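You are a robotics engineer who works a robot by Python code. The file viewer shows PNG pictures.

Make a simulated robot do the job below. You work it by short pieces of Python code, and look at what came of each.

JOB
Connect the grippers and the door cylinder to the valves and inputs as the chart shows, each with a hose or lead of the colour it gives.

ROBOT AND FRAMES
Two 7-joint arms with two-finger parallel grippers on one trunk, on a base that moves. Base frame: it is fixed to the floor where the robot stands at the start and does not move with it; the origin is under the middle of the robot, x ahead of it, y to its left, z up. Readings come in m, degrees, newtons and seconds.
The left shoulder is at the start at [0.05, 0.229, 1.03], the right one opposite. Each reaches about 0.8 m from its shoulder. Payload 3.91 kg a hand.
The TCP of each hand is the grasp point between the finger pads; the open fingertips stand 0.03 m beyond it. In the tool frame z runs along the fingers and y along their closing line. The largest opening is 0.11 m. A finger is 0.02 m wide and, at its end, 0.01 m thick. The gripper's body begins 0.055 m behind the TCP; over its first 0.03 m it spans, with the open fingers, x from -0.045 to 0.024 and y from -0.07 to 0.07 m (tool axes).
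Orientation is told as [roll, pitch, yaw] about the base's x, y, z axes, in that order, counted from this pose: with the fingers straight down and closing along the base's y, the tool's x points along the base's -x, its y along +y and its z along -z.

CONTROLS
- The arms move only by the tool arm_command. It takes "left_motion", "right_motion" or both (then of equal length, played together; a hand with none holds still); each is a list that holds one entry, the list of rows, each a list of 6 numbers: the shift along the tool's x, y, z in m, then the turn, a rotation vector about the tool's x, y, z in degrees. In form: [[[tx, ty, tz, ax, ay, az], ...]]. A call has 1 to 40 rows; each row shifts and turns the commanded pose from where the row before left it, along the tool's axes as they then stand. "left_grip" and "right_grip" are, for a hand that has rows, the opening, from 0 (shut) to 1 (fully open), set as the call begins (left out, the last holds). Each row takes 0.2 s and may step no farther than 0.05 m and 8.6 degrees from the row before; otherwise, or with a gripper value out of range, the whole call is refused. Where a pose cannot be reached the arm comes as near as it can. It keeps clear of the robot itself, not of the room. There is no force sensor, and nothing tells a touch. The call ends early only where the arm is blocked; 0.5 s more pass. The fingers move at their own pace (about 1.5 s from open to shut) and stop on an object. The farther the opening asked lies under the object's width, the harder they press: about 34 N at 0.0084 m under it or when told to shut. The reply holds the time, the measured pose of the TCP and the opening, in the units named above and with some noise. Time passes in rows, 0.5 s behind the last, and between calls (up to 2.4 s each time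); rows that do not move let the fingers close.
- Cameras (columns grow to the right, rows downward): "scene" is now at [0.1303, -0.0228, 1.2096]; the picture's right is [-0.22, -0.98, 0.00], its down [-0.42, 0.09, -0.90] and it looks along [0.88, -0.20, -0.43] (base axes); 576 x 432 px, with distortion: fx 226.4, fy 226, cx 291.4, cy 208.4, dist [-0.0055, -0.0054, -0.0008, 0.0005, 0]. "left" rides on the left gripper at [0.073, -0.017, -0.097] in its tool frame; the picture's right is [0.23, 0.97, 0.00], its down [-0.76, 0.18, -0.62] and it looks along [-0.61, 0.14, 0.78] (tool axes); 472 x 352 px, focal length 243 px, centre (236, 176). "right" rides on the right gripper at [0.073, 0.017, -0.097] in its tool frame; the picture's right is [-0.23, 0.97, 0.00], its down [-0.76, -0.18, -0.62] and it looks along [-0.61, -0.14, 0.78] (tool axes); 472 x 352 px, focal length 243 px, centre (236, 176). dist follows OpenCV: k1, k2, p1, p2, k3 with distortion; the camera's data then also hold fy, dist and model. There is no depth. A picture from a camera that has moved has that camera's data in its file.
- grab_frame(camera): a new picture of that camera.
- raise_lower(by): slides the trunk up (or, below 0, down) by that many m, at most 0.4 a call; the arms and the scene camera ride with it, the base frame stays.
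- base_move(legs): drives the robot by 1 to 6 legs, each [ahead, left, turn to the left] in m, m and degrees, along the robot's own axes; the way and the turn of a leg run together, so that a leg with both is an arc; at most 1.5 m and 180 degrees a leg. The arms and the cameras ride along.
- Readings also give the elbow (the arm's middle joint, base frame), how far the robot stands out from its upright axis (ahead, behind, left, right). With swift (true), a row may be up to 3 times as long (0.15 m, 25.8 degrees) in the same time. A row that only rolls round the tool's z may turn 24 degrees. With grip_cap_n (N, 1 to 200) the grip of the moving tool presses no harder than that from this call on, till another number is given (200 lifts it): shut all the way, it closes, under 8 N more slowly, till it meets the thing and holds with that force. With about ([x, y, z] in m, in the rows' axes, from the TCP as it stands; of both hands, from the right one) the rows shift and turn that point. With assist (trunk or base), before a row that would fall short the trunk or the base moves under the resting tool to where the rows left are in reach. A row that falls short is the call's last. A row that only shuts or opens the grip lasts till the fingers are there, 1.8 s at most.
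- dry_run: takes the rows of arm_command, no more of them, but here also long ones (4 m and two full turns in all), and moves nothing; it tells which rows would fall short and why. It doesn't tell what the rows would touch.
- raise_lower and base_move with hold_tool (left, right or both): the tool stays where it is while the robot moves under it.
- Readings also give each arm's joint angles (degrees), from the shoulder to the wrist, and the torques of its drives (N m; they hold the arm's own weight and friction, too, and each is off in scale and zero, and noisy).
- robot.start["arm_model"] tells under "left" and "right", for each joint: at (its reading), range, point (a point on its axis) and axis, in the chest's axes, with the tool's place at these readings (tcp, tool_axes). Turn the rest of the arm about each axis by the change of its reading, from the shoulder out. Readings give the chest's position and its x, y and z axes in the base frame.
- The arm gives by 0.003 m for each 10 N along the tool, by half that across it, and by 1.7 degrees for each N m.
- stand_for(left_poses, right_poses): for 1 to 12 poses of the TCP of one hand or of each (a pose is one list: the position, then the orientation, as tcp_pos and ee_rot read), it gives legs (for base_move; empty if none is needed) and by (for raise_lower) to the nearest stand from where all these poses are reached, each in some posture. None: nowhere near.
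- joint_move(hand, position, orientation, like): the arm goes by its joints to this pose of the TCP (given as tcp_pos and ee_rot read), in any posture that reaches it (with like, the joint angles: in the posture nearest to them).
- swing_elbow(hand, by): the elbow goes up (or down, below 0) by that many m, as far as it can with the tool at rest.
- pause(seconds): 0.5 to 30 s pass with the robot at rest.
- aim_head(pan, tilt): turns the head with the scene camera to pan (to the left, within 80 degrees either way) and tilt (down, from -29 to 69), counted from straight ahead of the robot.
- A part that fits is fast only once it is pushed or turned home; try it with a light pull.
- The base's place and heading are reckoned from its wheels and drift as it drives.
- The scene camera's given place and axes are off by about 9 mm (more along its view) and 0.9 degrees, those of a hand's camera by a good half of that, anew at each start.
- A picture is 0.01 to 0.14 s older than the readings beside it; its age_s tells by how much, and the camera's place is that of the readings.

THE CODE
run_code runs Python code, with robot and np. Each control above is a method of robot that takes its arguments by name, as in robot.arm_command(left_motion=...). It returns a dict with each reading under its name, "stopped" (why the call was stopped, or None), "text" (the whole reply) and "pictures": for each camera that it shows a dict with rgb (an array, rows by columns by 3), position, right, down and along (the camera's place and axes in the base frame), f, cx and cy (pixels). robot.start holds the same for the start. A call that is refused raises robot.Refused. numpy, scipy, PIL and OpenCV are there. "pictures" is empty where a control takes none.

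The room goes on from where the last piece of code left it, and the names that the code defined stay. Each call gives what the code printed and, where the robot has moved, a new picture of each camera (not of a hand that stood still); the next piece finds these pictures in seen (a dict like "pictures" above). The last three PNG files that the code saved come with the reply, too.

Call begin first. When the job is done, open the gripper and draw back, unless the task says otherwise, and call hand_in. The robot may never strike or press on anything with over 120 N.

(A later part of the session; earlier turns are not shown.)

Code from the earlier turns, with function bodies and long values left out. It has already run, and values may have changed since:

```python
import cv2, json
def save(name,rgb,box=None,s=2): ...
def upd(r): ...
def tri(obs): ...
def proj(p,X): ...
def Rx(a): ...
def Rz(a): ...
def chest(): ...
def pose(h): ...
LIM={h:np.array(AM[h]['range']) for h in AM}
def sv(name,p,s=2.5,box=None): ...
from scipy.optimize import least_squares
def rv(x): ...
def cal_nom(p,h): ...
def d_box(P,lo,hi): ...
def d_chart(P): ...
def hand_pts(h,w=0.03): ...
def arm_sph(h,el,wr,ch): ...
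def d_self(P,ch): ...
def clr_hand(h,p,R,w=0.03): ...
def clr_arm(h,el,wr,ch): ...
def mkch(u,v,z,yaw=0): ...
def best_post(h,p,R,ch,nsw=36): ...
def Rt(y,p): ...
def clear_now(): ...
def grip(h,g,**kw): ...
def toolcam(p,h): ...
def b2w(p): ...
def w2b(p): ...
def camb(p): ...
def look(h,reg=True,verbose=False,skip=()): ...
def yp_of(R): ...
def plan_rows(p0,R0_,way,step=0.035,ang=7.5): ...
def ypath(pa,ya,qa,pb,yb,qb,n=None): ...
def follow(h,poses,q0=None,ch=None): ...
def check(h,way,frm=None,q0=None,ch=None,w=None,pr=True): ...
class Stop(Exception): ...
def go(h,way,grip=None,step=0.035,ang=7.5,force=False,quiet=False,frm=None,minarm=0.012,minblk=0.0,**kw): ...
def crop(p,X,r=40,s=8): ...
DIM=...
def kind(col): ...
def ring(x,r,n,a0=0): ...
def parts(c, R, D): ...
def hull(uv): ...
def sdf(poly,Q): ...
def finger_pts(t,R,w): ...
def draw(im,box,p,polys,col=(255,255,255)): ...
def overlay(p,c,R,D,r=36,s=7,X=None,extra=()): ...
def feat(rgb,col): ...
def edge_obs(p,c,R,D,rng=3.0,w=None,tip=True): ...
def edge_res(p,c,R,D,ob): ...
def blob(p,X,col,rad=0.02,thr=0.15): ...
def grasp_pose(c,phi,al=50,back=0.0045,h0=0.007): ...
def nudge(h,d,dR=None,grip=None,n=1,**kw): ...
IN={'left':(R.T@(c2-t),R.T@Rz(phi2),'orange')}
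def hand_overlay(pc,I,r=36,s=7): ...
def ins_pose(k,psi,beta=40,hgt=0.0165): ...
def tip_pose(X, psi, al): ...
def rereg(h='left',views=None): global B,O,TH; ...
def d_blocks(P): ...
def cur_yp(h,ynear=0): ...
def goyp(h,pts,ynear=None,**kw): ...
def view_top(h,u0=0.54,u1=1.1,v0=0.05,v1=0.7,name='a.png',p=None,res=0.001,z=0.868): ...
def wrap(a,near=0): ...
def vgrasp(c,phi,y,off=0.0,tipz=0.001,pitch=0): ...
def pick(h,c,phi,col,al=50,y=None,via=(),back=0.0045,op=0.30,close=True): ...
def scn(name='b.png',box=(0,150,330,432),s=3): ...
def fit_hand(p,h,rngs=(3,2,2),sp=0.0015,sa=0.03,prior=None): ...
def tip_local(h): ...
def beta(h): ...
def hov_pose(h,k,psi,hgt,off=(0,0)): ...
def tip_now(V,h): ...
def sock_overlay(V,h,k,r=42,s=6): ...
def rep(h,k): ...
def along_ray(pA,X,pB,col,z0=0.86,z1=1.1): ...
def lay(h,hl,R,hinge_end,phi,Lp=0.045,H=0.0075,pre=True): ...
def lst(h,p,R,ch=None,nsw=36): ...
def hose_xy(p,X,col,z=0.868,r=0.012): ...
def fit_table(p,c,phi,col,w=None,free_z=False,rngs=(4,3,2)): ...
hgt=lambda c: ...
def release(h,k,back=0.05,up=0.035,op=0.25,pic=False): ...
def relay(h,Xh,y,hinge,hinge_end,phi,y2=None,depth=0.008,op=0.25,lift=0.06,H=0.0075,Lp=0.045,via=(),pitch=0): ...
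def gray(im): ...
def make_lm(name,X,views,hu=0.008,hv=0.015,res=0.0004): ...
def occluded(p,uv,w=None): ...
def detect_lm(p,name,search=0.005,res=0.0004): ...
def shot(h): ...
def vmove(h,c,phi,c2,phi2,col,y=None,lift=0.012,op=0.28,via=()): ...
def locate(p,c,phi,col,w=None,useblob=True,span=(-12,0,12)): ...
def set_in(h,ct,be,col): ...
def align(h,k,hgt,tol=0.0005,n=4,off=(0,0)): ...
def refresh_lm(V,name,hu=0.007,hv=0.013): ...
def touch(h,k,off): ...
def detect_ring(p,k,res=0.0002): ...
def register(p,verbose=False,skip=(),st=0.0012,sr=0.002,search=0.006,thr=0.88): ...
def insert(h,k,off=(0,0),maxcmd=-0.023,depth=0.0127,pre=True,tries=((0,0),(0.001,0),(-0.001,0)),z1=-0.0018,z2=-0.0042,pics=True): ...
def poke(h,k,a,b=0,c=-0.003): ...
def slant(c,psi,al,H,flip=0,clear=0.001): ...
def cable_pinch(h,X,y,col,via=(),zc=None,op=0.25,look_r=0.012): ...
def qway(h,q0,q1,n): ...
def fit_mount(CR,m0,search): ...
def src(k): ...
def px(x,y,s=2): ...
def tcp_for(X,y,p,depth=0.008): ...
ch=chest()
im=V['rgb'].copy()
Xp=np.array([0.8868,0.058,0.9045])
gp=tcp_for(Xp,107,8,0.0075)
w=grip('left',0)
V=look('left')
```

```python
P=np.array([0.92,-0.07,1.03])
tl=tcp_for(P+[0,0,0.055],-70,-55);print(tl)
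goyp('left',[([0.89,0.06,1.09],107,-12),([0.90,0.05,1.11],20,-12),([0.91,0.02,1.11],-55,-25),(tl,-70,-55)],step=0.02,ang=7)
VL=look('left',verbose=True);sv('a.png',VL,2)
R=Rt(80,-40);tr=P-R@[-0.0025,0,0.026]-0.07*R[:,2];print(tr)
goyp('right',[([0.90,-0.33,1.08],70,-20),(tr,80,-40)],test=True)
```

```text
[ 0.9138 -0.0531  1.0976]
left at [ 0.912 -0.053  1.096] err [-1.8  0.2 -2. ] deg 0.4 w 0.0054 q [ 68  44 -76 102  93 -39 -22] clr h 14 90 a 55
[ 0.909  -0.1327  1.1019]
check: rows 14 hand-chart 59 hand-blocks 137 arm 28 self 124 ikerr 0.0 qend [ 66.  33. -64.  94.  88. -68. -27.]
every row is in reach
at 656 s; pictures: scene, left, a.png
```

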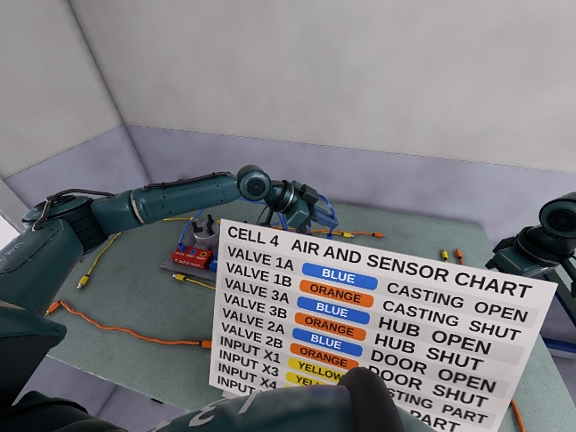

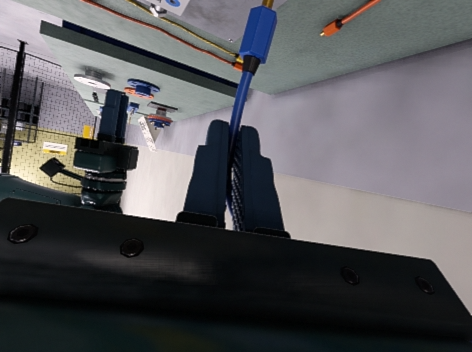

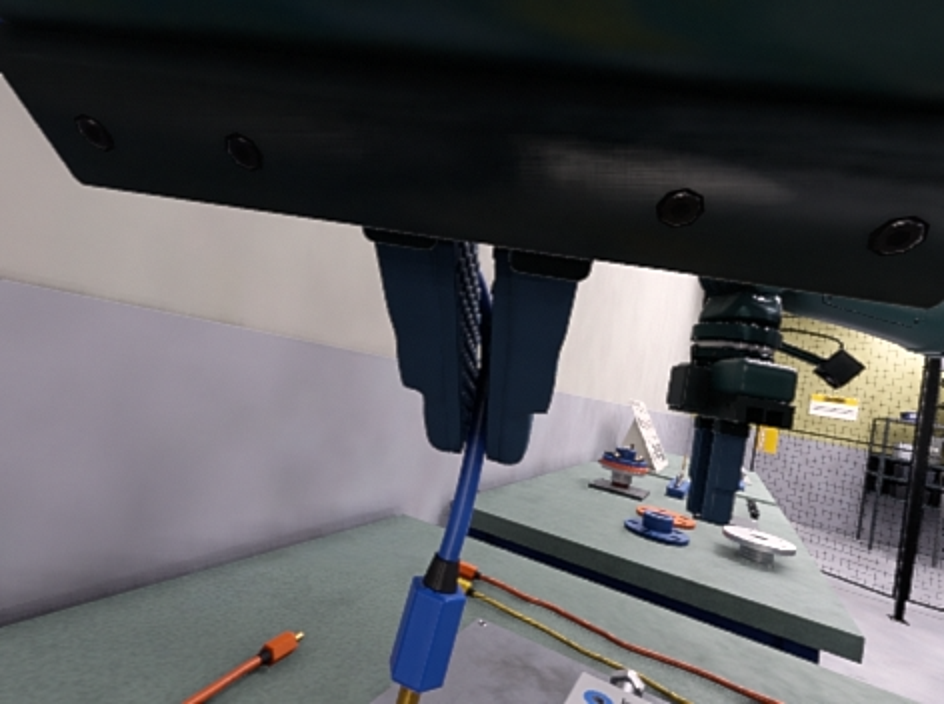

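```python
R=Rt(80,-40);tr=P-R@[-0.0025,0,0.026]-0.06*Rz(80)[:,0]+[0,0,0.01];print(tr)
goyp('right',[([0.90,-0.33,1.08],70,-20),(tr,80,-40)],grip=0.35)
VR=look('right',verbose=True);sv('b.png',VR,2)
VL=look('left',verbose=True);sv('a.png',VL,2)
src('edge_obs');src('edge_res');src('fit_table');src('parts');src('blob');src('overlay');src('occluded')
```

```text
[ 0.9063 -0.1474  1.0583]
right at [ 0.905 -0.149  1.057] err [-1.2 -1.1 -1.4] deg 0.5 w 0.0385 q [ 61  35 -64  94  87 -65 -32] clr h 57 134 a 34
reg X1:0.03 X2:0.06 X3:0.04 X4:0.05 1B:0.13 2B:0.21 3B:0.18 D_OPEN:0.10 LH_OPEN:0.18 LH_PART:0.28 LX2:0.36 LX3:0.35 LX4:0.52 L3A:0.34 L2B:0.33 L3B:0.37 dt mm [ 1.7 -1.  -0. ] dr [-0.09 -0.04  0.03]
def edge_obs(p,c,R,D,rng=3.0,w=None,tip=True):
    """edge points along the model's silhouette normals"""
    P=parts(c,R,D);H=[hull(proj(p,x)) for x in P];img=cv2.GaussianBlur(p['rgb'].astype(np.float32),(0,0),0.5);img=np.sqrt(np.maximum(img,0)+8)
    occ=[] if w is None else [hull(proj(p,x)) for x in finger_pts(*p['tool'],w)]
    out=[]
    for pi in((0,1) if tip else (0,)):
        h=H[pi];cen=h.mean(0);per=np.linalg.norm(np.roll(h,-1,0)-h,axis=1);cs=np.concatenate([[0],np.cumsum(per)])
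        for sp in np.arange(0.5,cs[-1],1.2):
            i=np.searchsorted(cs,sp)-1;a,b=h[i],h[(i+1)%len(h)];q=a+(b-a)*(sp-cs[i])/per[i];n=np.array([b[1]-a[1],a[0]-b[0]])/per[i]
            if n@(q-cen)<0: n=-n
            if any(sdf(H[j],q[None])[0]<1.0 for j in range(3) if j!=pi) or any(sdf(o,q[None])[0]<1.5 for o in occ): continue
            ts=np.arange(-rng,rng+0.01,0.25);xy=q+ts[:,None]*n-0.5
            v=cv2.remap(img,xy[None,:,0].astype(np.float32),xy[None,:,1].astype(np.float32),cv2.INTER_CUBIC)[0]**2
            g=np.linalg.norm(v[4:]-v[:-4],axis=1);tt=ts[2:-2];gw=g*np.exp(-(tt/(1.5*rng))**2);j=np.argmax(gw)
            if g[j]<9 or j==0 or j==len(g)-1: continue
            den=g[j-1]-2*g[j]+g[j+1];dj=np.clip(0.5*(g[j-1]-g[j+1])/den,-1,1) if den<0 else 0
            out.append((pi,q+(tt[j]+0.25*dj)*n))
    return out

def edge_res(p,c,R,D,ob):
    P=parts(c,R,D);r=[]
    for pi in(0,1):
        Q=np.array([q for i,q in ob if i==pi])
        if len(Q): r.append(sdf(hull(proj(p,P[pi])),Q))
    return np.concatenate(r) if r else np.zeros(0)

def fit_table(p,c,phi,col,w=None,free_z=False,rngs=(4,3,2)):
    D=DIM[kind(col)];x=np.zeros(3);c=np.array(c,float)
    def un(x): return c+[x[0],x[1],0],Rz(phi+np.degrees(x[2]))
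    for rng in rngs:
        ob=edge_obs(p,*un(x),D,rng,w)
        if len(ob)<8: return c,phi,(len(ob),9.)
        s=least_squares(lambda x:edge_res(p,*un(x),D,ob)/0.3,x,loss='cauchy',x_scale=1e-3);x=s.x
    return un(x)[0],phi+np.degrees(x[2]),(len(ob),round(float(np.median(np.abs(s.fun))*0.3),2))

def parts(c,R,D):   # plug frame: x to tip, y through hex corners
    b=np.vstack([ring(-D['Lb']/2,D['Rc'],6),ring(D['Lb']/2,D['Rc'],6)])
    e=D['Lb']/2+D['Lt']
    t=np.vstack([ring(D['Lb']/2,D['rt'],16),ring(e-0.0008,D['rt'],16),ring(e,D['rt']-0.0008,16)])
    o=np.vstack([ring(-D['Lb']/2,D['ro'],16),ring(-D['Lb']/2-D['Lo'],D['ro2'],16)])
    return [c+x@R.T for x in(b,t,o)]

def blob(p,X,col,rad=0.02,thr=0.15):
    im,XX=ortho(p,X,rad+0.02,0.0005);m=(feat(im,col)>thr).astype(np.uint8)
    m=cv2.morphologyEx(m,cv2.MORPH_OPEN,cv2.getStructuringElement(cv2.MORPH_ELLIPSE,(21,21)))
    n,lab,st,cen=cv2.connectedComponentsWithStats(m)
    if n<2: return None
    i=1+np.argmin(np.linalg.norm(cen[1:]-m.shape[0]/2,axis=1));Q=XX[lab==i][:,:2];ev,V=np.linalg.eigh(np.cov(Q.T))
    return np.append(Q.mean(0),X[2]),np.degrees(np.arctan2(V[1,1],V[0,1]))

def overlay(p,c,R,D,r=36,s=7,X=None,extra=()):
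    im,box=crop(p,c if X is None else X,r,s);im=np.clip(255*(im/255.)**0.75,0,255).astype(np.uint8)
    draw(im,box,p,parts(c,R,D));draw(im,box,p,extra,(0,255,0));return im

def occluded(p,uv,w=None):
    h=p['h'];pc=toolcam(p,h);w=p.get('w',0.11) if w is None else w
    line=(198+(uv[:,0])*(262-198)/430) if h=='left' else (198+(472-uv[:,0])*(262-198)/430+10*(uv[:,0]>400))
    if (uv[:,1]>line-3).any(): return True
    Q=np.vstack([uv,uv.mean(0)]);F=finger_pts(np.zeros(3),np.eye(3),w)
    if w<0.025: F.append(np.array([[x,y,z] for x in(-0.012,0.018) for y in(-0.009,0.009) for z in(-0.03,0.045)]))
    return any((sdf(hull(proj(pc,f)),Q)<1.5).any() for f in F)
at 660 s; pictures: scene, right, b.png, a.png
```

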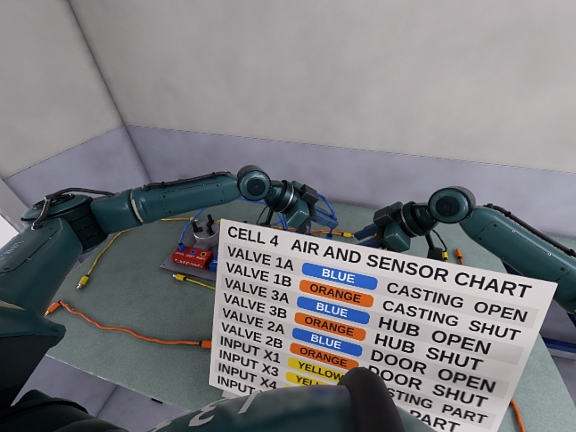

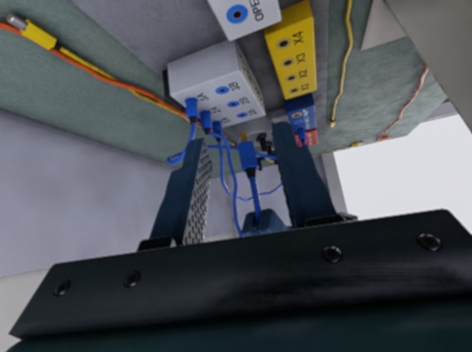

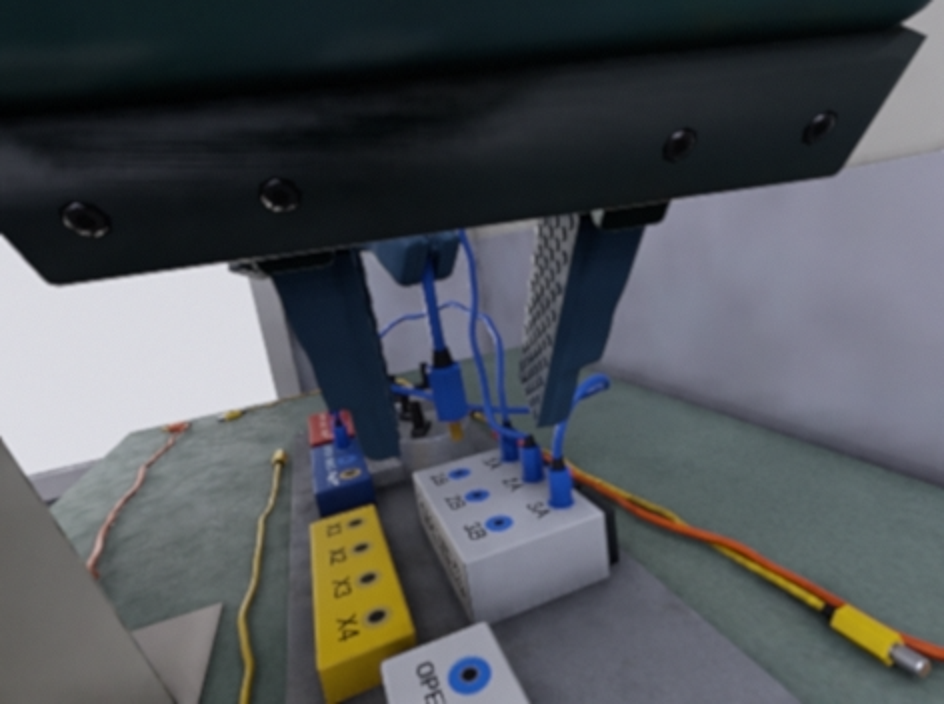

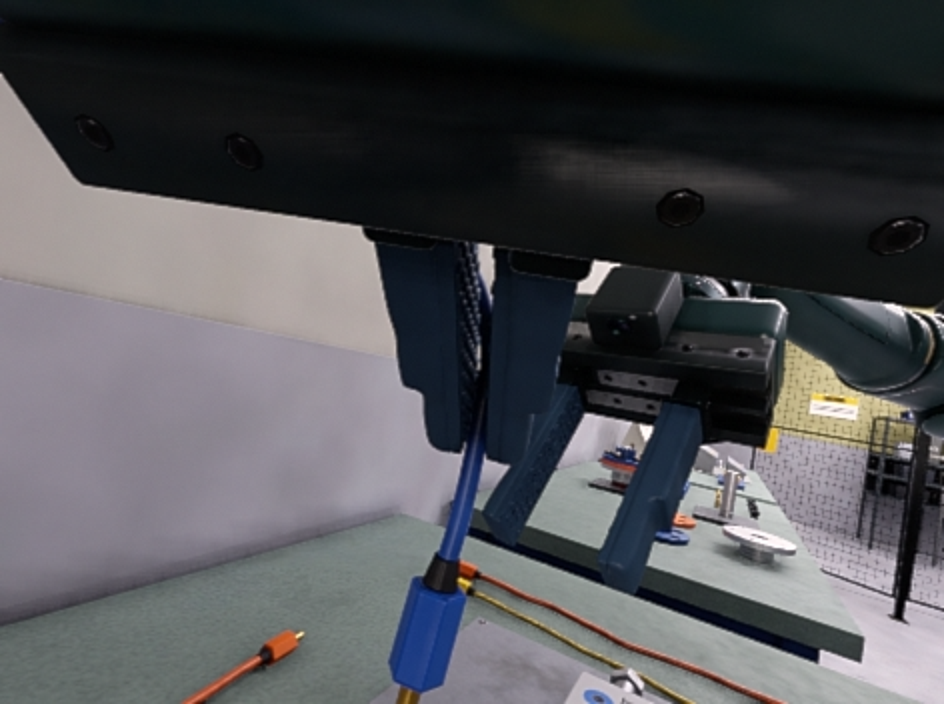

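```python
def fit_multi(Vs,c,R,col,rngs=(4,3,2,2),sa=0.3,roll=True,sp=0.01):
    D=DIM[kind(col)];c=np.array(c,float);x=np.zeros(6)
    def un(x): return c+x[:3],R@rv(x[3:])
    for rng in rngs:
        obs=[edge_obs(p,*un(x),D,rng,p['w']-0.001) for p in Vs]
        def f(x): return np.concatenate([edge_res(p,*un(x),D,ob)/0.4 for p,ob in zip(Vs,obs)]+[x[:3]/sp,[x[3]/(0.5 if roll else 1e-3)],x[4:]/sa])
        s=least_squares(f,x,loss='soft_l1',x_scale=np.array([1e-3]*3+[0.05]*3));x=s.x
    q=[(len(ob),round(float(np.median(np.abs(edge_res(p,*un(x),D,ob)))),2) if len(ob) else 9) for p,ob in zip(Vs,obs)]
    return un(x)+(q,s.cost/max(1,sum(len(o) for o in obs)))
def Rplug(d,ey):
    d=np.array(d,float);d/=np.linalg.norm(d);ey=np.array(ey,float);ey=ey-d*(ey@d);ey/=np.linalg.norm(ey);return np.stack([d,ey,np.cross(d,ey)],1)
def fit_free(Vs,c,d,ey,col,rolls=(0,20,40)):
    rs=[fit_multi(Vs,c,Rplug(d,ey)@Rx(a),col) for a in rolls];r=min(rs,key=lambda r:r[3])
    e=Rplug(r[1][:,0],ey).T@r[1][:,1];ro=(np.degrees(np.arctan2(e[2],e[1]))+30)%60-30
    print('c',np.round(r[0],4),'d',np.round(r[1][:,0],3),'roll %.0f'%ro,r[2],[round(x[3],2) for x in rs])
    save('a.png',np.hstack([overlay(p,r[0],r[1],DIM[kind(col)],48,5) for p in Vs]),None,1)
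    return r[0],r[1],ro
c0,e=tri([(VL,*px(428,637)),(VR,*px(449,394))]);print(c0,e)
c1,R1,ro=fit_free([VL,VR],c0,[0,0,-1],Rz(80)[:,1],'blue')
```

```text
[ 0.9221 -0.067   1.0209] [0.0006 0.0006]
c [ 0.9214 -0.0661  1.0229] d [ 0.097  0.015 -0.995] roll 8 [(111, 0.16), (67, 0.27)] [np.float64(0.45), np.float64(0.56), np.float64(0.55)]
at 660 s; pictures: a.png
```

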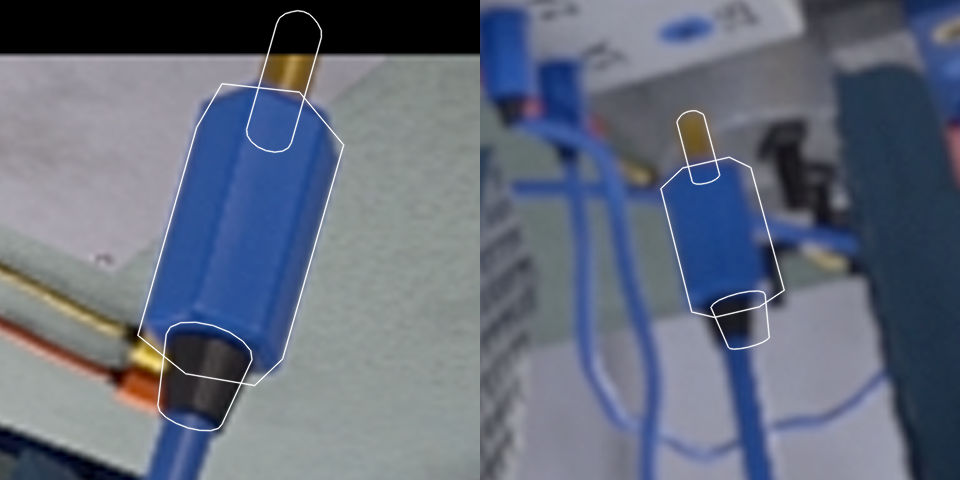

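```python
CT0=np.array([0,0,0.0265])
def fingers_overlay(p,Vh,X,r=60,s=4):
    im,box=crop(p,X,r,s);im=np.clip(255*(im/255.)**0.7,0,255).astype(np.uint8)
    draw(im,box,p,finger_pts(*Vh['tool'],Vh['w']),(0,255,0));return im
R=Rt(80,-40);t=c1-R@CT0
nudge('right',t-0.02*Rz(80)[:,0]-VR['tool'][0],R@VR['tool'][1].T,n=3,grip=0.3)
VR=look('right',verbose=True);VL=look('left')
c1,R1,ro=fit_free([VL,VR],c1,[0,0,-1],Rz(80)[:,1],'blue')
save('b.png',np.hstack([fingers_overlay(VL,VR,c1,80,3),fingers_overlay(VR,VL,c1,80,3)]),None,1)
```

```text
reg X1:0.10 X2:0.12 X3:0.08 X4:0.07 1B:0.21 2B:0.32 3B:0.10 LC_OPEN:0.22 LC_PART:0.10 LH_OPEN:0.34 LH_SHUT:0.31 LH_PART:0.49 LX1:0.31 LX2:0.32 LX3:0.46 L3A:0.45 L2B:0.43 L3B:0.48 dt mm [ 1.  -1.2 -0.6] dr [-0.1  -0.04  0.04]
c [ 0.922  -0.0662  1.0228] d [ 0.084  0.046 -0.995] roll -16 [(119, 0.19), (91, 0.28)] [np.float64(0.5), np.float64(0.53), np.float64(0.49)]
at 661 s; pictures: scene, right, a.png, b.png
```

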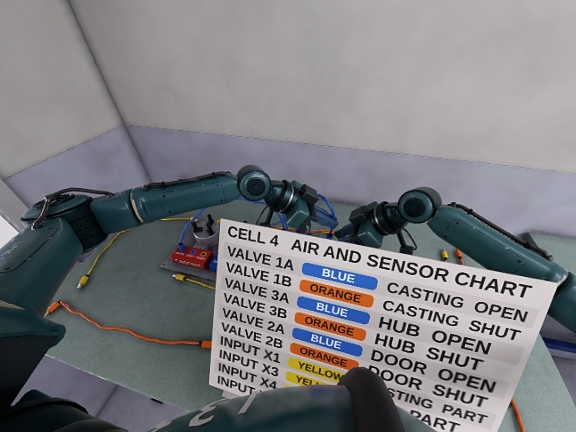

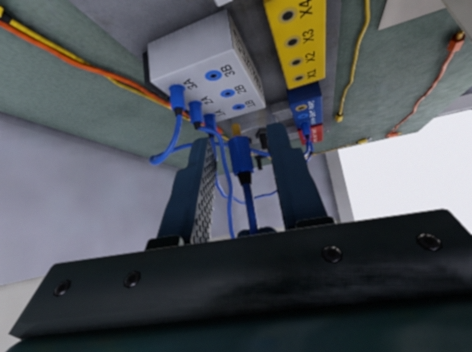

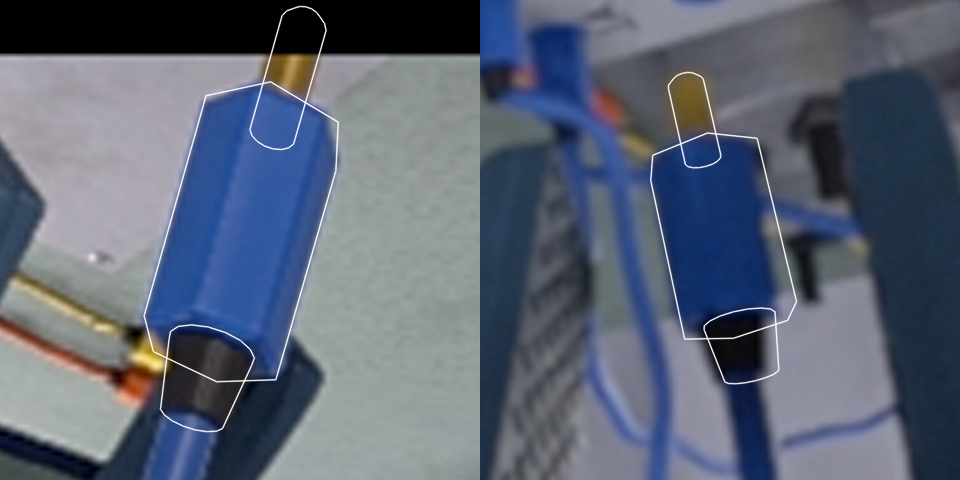

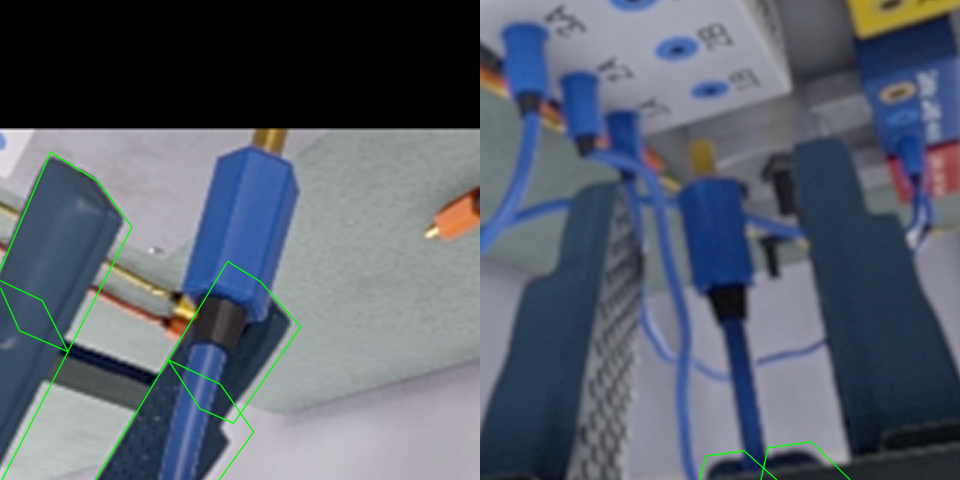

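```python
t=c1+[0.0005,0,0]-R@CT0
nudge('right',t-VR['tool'][0],R@VR['tool'][1].T,n=3)
VR=look('right');VL=look('left');print(VR['tool'][0]-t)
im1=np.hstack([fingers_overlay(VL,VR,c1,80,3),fingers_overlay(VR,VL,c1,80,3)])
w=grip('right',0);print('w',w)
VR=look('right');VL=look('left')
im2=np.hstack([fingers_overlay(VL,VR,c1,80,3),fingers_overlay(VR,VL,c1,80,3)])
save('b.png',np.vstack([im1,im2]),None,1)
set_in('right',CT0,40,'blue')
I,pc=fit_hand(VR,'right');print(I[0]);save('a.png',hand_overlay(pc,I),None,1)
```

```text
[-0.0005 -0.0006 -0.0004]
w 0.0128
in hand: tip shift mm [-1.2  0.3 -0.1] tilt -1.2 n 35 med 0.25
[-0.0009  0.0003  0.026 ]
at 663 s; pictures: scene, right, b.png, a.png
```

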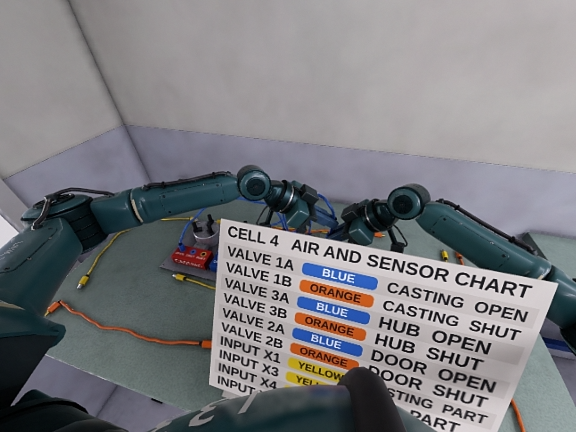

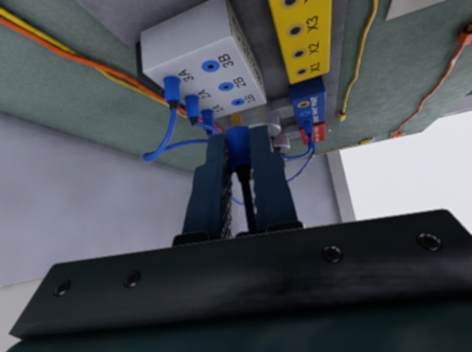

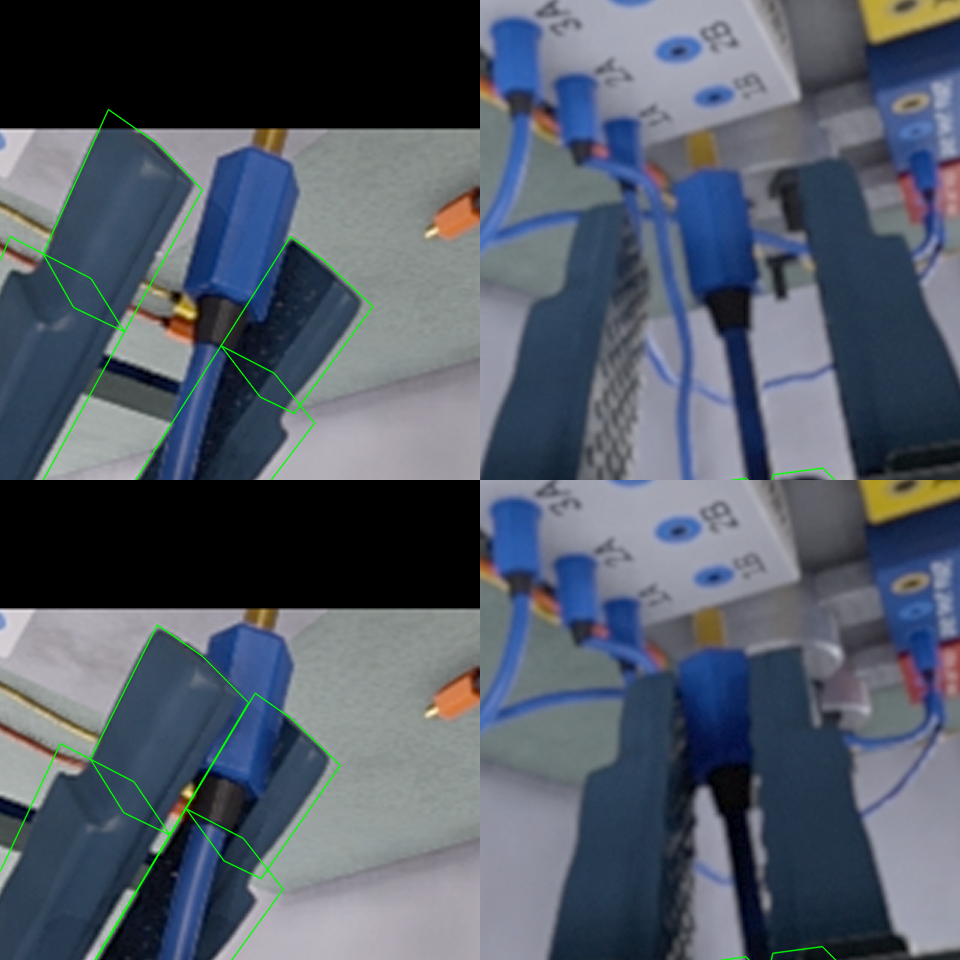

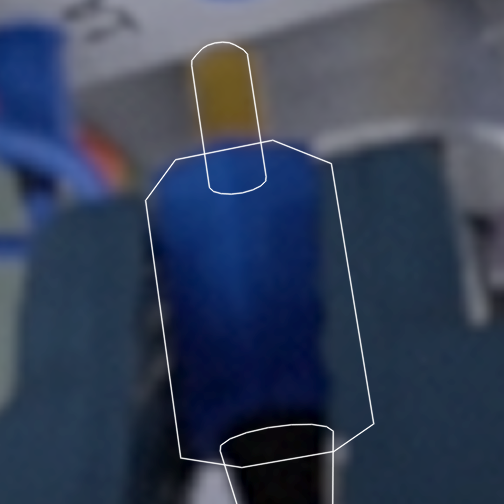

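```python
IN['right']=I
grip('left',0.3)
p,R=pose('left')
goyp('left',[(p-0.03*Rz(-70)[:,0],-70,-55),(p-0.08*Rz(-70)[:,0]+[0,0,0.01],-70,-50)],step=0.015)
VL=look('left',verbose=True);sv('a.png',VL,2)
VR=look('right',verbose=True);sv('c.png',VR,1.5)
scn('b.png',(200,130,460,280),4);
```

```text
left at [0.886 0.022 1.107] err [ 1.8 -0.1  1.9] deg 0.3 w 0.0335 q [ 70  56 -75 108 100 -45 -28] clr h 44 160 a 62
reg D_HOME:0.14 D_END:0.04 D_SHUT:0.21 LD_END:0.22 LD_SHUT:0.21 dt mm [ 1.3  0.8 -0.5] dr [-0.08  0.   -0.05]
reg X1:0.07 X2:0.10 X3:0.12 1B:0.40 2B:0.22 3B:0.16 LC_OPEN:0.18 LC_PART:0.06 LH_OPEN:0.26 LH_SHUT:0.41 LH_PART:0.53 LX1:0.32 LX2:0.43 LX3:0.54 L3A:0.42 L2B:0.44 L3B:0.50 dt mm [ 0.5 -1.2 -0.4] dr [-0.09  0.    0.04]
at 665 s; pictures: scene, left, a.png, c.png, b.png
```

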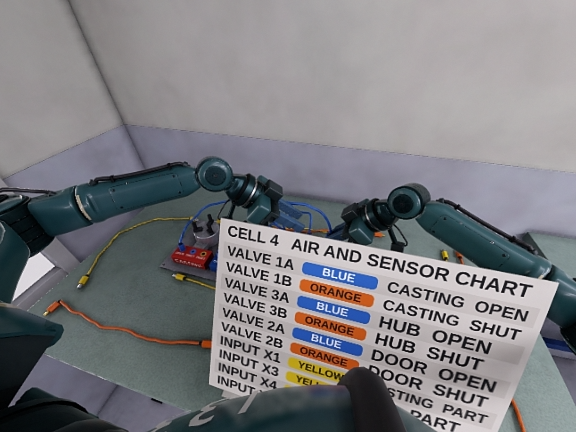

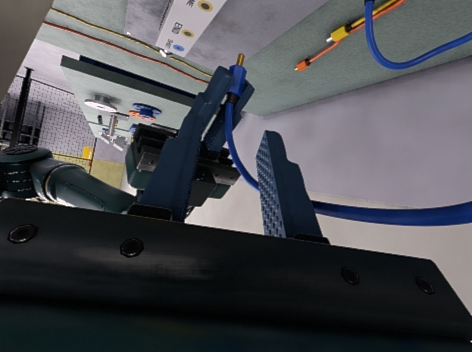

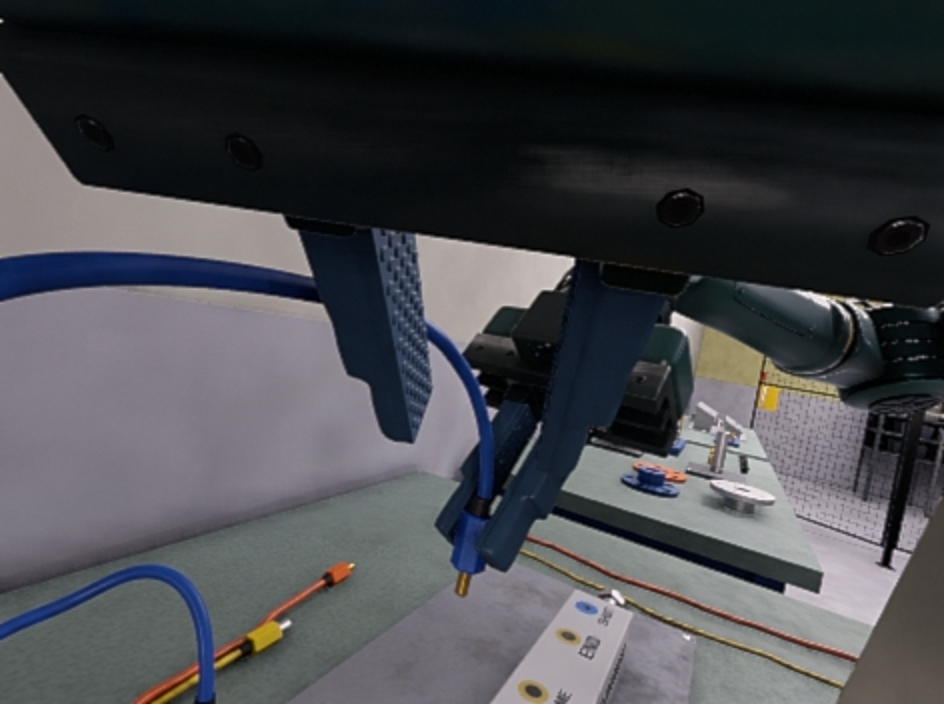

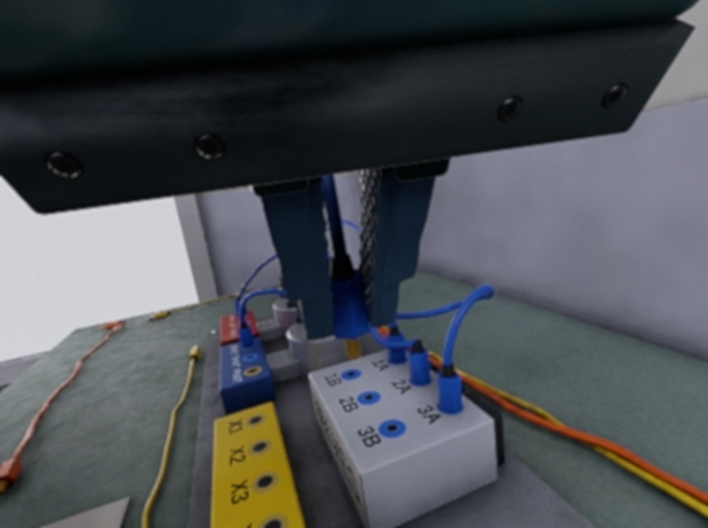

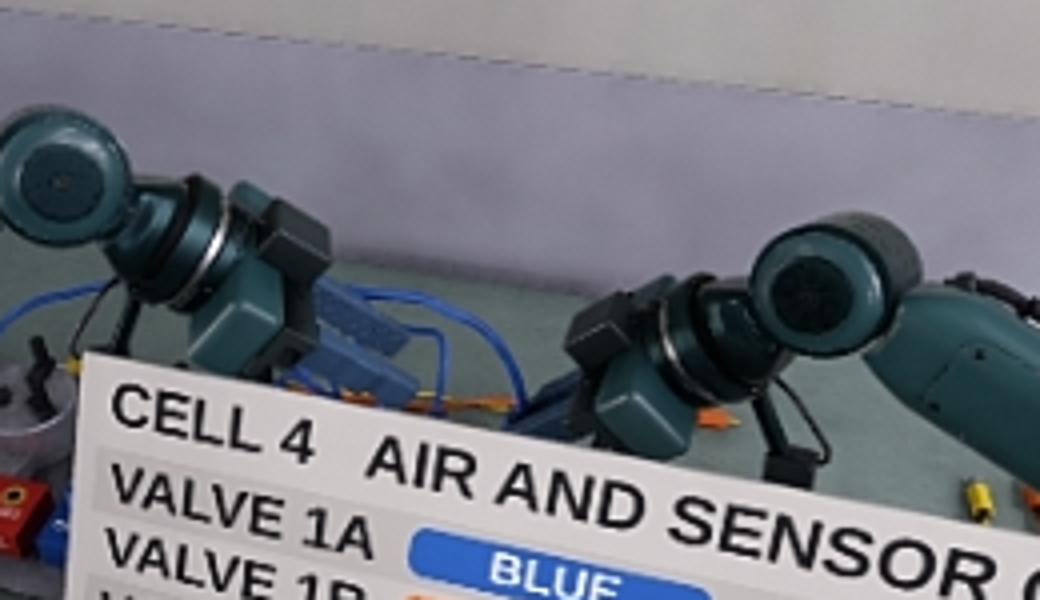

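```python
goyp('left',[([0.84,0.12,1.13],-55,-30),([0.82,0.20,1.16],-40,-20)],step=0.025)
def plug_tcp(h,c,y,p=None): 
    p=-beta(h) if p is None else p
    return (np.array(c)-Rt(y,p)@IN[h][0],y,p)
goyp('right',[plug_tcp('right',[0.94,-0.13,1.14],80),plug_tcp('right',[1.06,-0.15,1.12],75)],step=0.015)
VL=look('left',verbose=True);sv('a.png',VL,2);scn('b.png',(200,100,460,280),4);
```

```text
left at [0.819 0.2   1.161] err [-1.2 -0.4  0.9] deg 0.3 w 0.0335 q [ 86  78 -75 120  94 -80   4] clr h 24 182 a 78
Traceback (most recent call last):
  File "code128", line 6, in <module>
    goyp('right',[plug_tcp('right',[0.94,-0.13,1.14],80),plug_tcp('right',[1.06,-0.15,1.12],75)],step=0.015)
    ~~~~^^^^^^^^^^^^^^^^^^^^^^^^^^^^^^^^^^^^^^^^^^^^^^^^^^^^^^^^^^^^^^^^^^^^^^^^^^^^^^^^^^^^^^^^^^^^^^^^^^^^
  File "code34", line 16, in goyp
    try: return go(h,way,**kw)
                ~~^^^^^^^^^^^^
  File "code24", line 6, in go
    if not force and(hc[0]<0.008 or hc[1]<minblk or ac[0]<minarm): raise Stop('clearance hand %s arm %s'%(hc,ac))
                                                                   ^^^^^^^^^^^^^^^^^^^^^^^^^^^^^^^^^^^^^^^^^^^^^^
Stop: clearance hand [0.0967 0.1473] arm [0.0099 0.0855]
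at 668 s; pictures: scene, left
```

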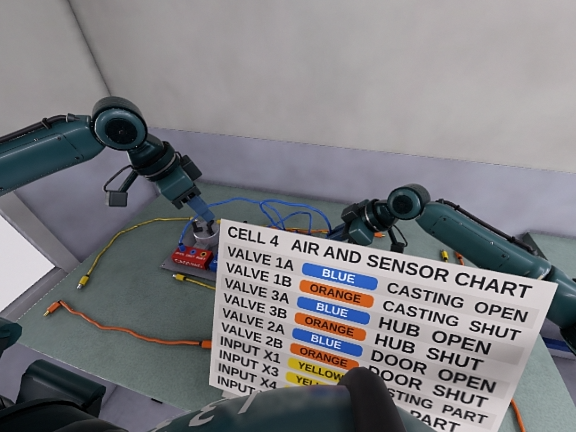

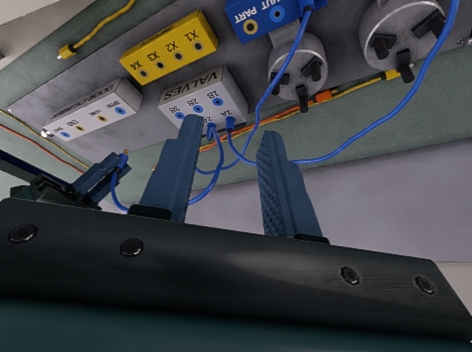

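```python
goyp('left',[([0.84,0.17,1.16],-45,-20)],grip=1,step=0.025)
VL=look('left',verbose=True);sv('a.png',VL,2);scn('b.png',(200,130,460,280),4);
for c,y in (([0.94,-0.13,1.14],80),([1.0,-0.16,1.12],70),([1.0,-0.2,1.08],60),([1.04,-0.2,1.08],50)):
    goyp('right',[plug_tcp('right',c,y)],test=True)
```

```text
left at [0.84  0.171 1.161] err [0.3 0.5 0.6] deg 0.5 w 0.11 q [ 86  70 -75 116  93 -81   2] clr h 59 206 a 144
reg X1:0.09 X2:0.04 X3:0.01 X4:0.02 1B:0.06 2B:0.08 3B:0.04 LX1:0.06 LX2:0.09 LX3:0.03 LX4:0.08 L1A:0.19 L2A:0.06 L3A:0.16 L1B:0.07 L2B:0.18 L3B:0.20 dt mm [ 0.6  0.2 -0.4] dr [ 0.01 -0.01 -0.06]
check: rows 4 hand-chart 97 hand-blocks 148 arm 16 self 107 ikerr 0.0 qend [ 73.  31. -61.  87.  93. -75. -29.]
every row is in reach
check: rows 5 hand-chart 102 hand-blocks 138 arm 19 self 106 ikerr 0.0 qend [ 73.  29. -61.  77.  89. -72. -30.]
every row is in reach
check: rows 6 hand-chart 96 hand-blocks 128 arm 21 self 108 ikerr 0.0 qend [ 68.  36. -62.  83.  83. -65. -21.]
every row is in reach
check: rows 6 hand-chart 99 hand-blocks 128 arm 21 self 107 ikerr 0.0 qend [ 70.  32. -63.  77.  77. -63. -12.]
every row is in reach
at 669 s; pictures: scene, left, a.png, b.png
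```

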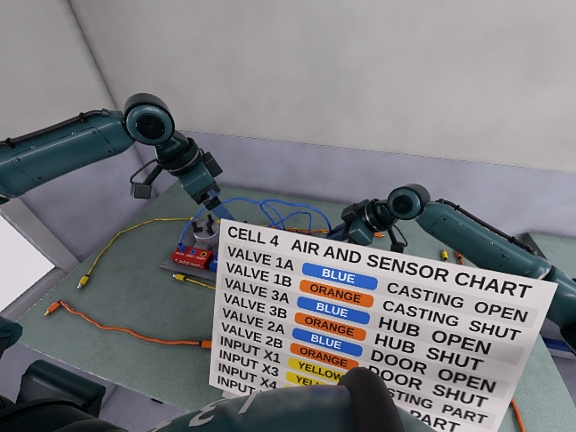

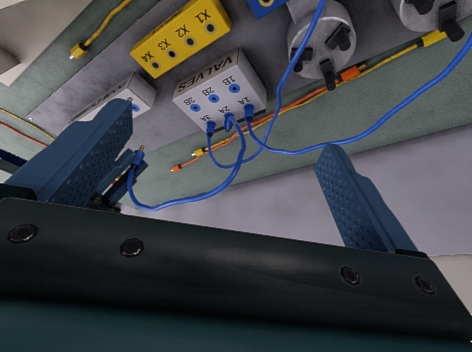

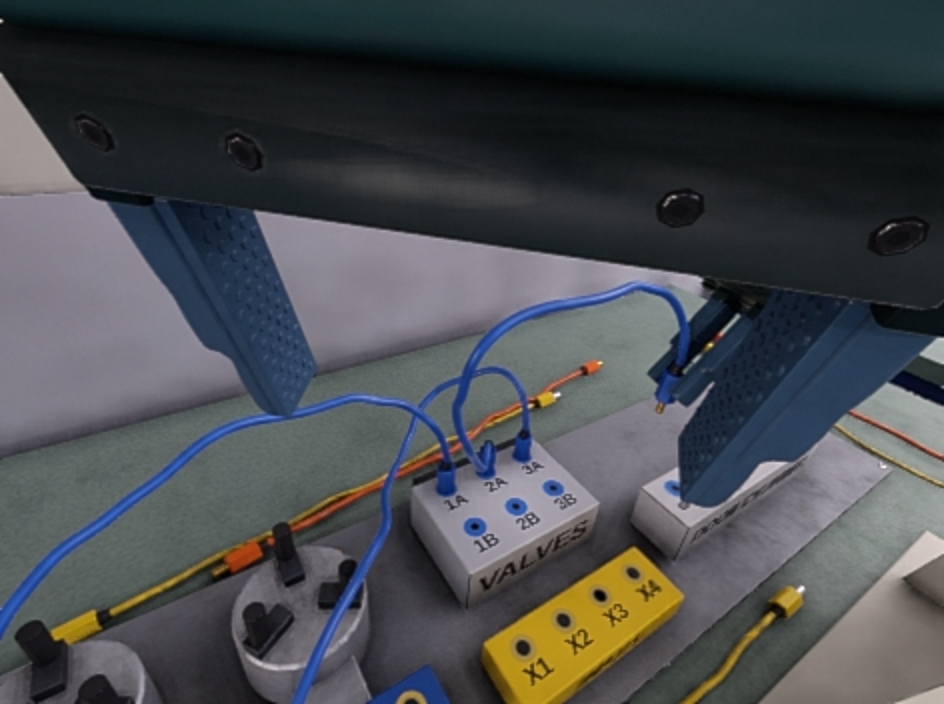

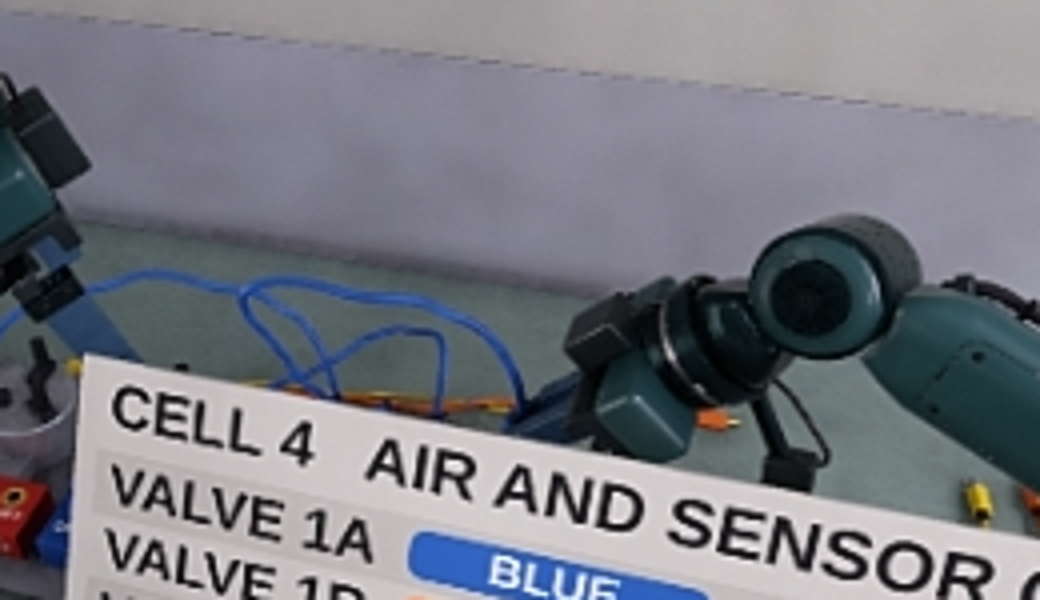

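```python
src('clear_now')
print(clear_now())
r=upd(robot.swing_elbow(hand='right',by=0.05));print(r['text'][:300]);print(clear_now())
goyp('right',[plug_tcp('right',[0.94,-0.13,1.14],80),plug_tcp('right',[1.05,-0.17,1.12],70),plug_tcp('right',[1.05,-0.20,1.03],70)],test=True)
```

```text
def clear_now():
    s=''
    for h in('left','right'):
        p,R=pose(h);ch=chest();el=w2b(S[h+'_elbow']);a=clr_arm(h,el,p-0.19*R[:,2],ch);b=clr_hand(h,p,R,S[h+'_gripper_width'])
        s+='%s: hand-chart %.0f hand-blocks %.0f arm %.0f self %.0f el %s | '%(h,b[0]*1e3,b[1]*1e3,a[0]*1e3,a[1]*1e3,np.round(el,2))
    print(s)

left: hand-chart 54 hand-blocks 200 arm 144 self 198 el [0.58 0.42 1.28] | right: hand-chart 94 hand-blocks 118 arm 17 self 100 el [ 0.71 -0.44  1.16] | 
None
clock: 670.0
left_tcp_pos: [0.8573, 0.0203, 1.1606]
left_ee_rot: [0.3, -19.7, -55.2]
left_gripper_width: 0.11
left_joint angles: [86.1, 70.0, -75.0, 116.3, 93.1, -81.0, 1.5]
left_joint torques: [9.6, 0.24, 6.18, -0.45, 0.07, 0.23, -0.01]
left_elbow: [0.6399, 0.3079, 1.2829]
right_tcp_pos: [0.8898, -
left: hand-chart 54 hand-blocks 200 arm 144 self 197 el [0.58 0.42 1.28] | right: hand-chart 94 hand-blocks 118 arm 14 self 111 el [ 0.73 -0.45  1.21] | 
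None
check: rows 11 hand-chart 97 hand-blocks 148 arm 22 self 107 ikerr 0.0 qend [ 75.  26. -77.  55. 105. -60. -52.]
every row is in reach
at 670 s; pictures: scene
```

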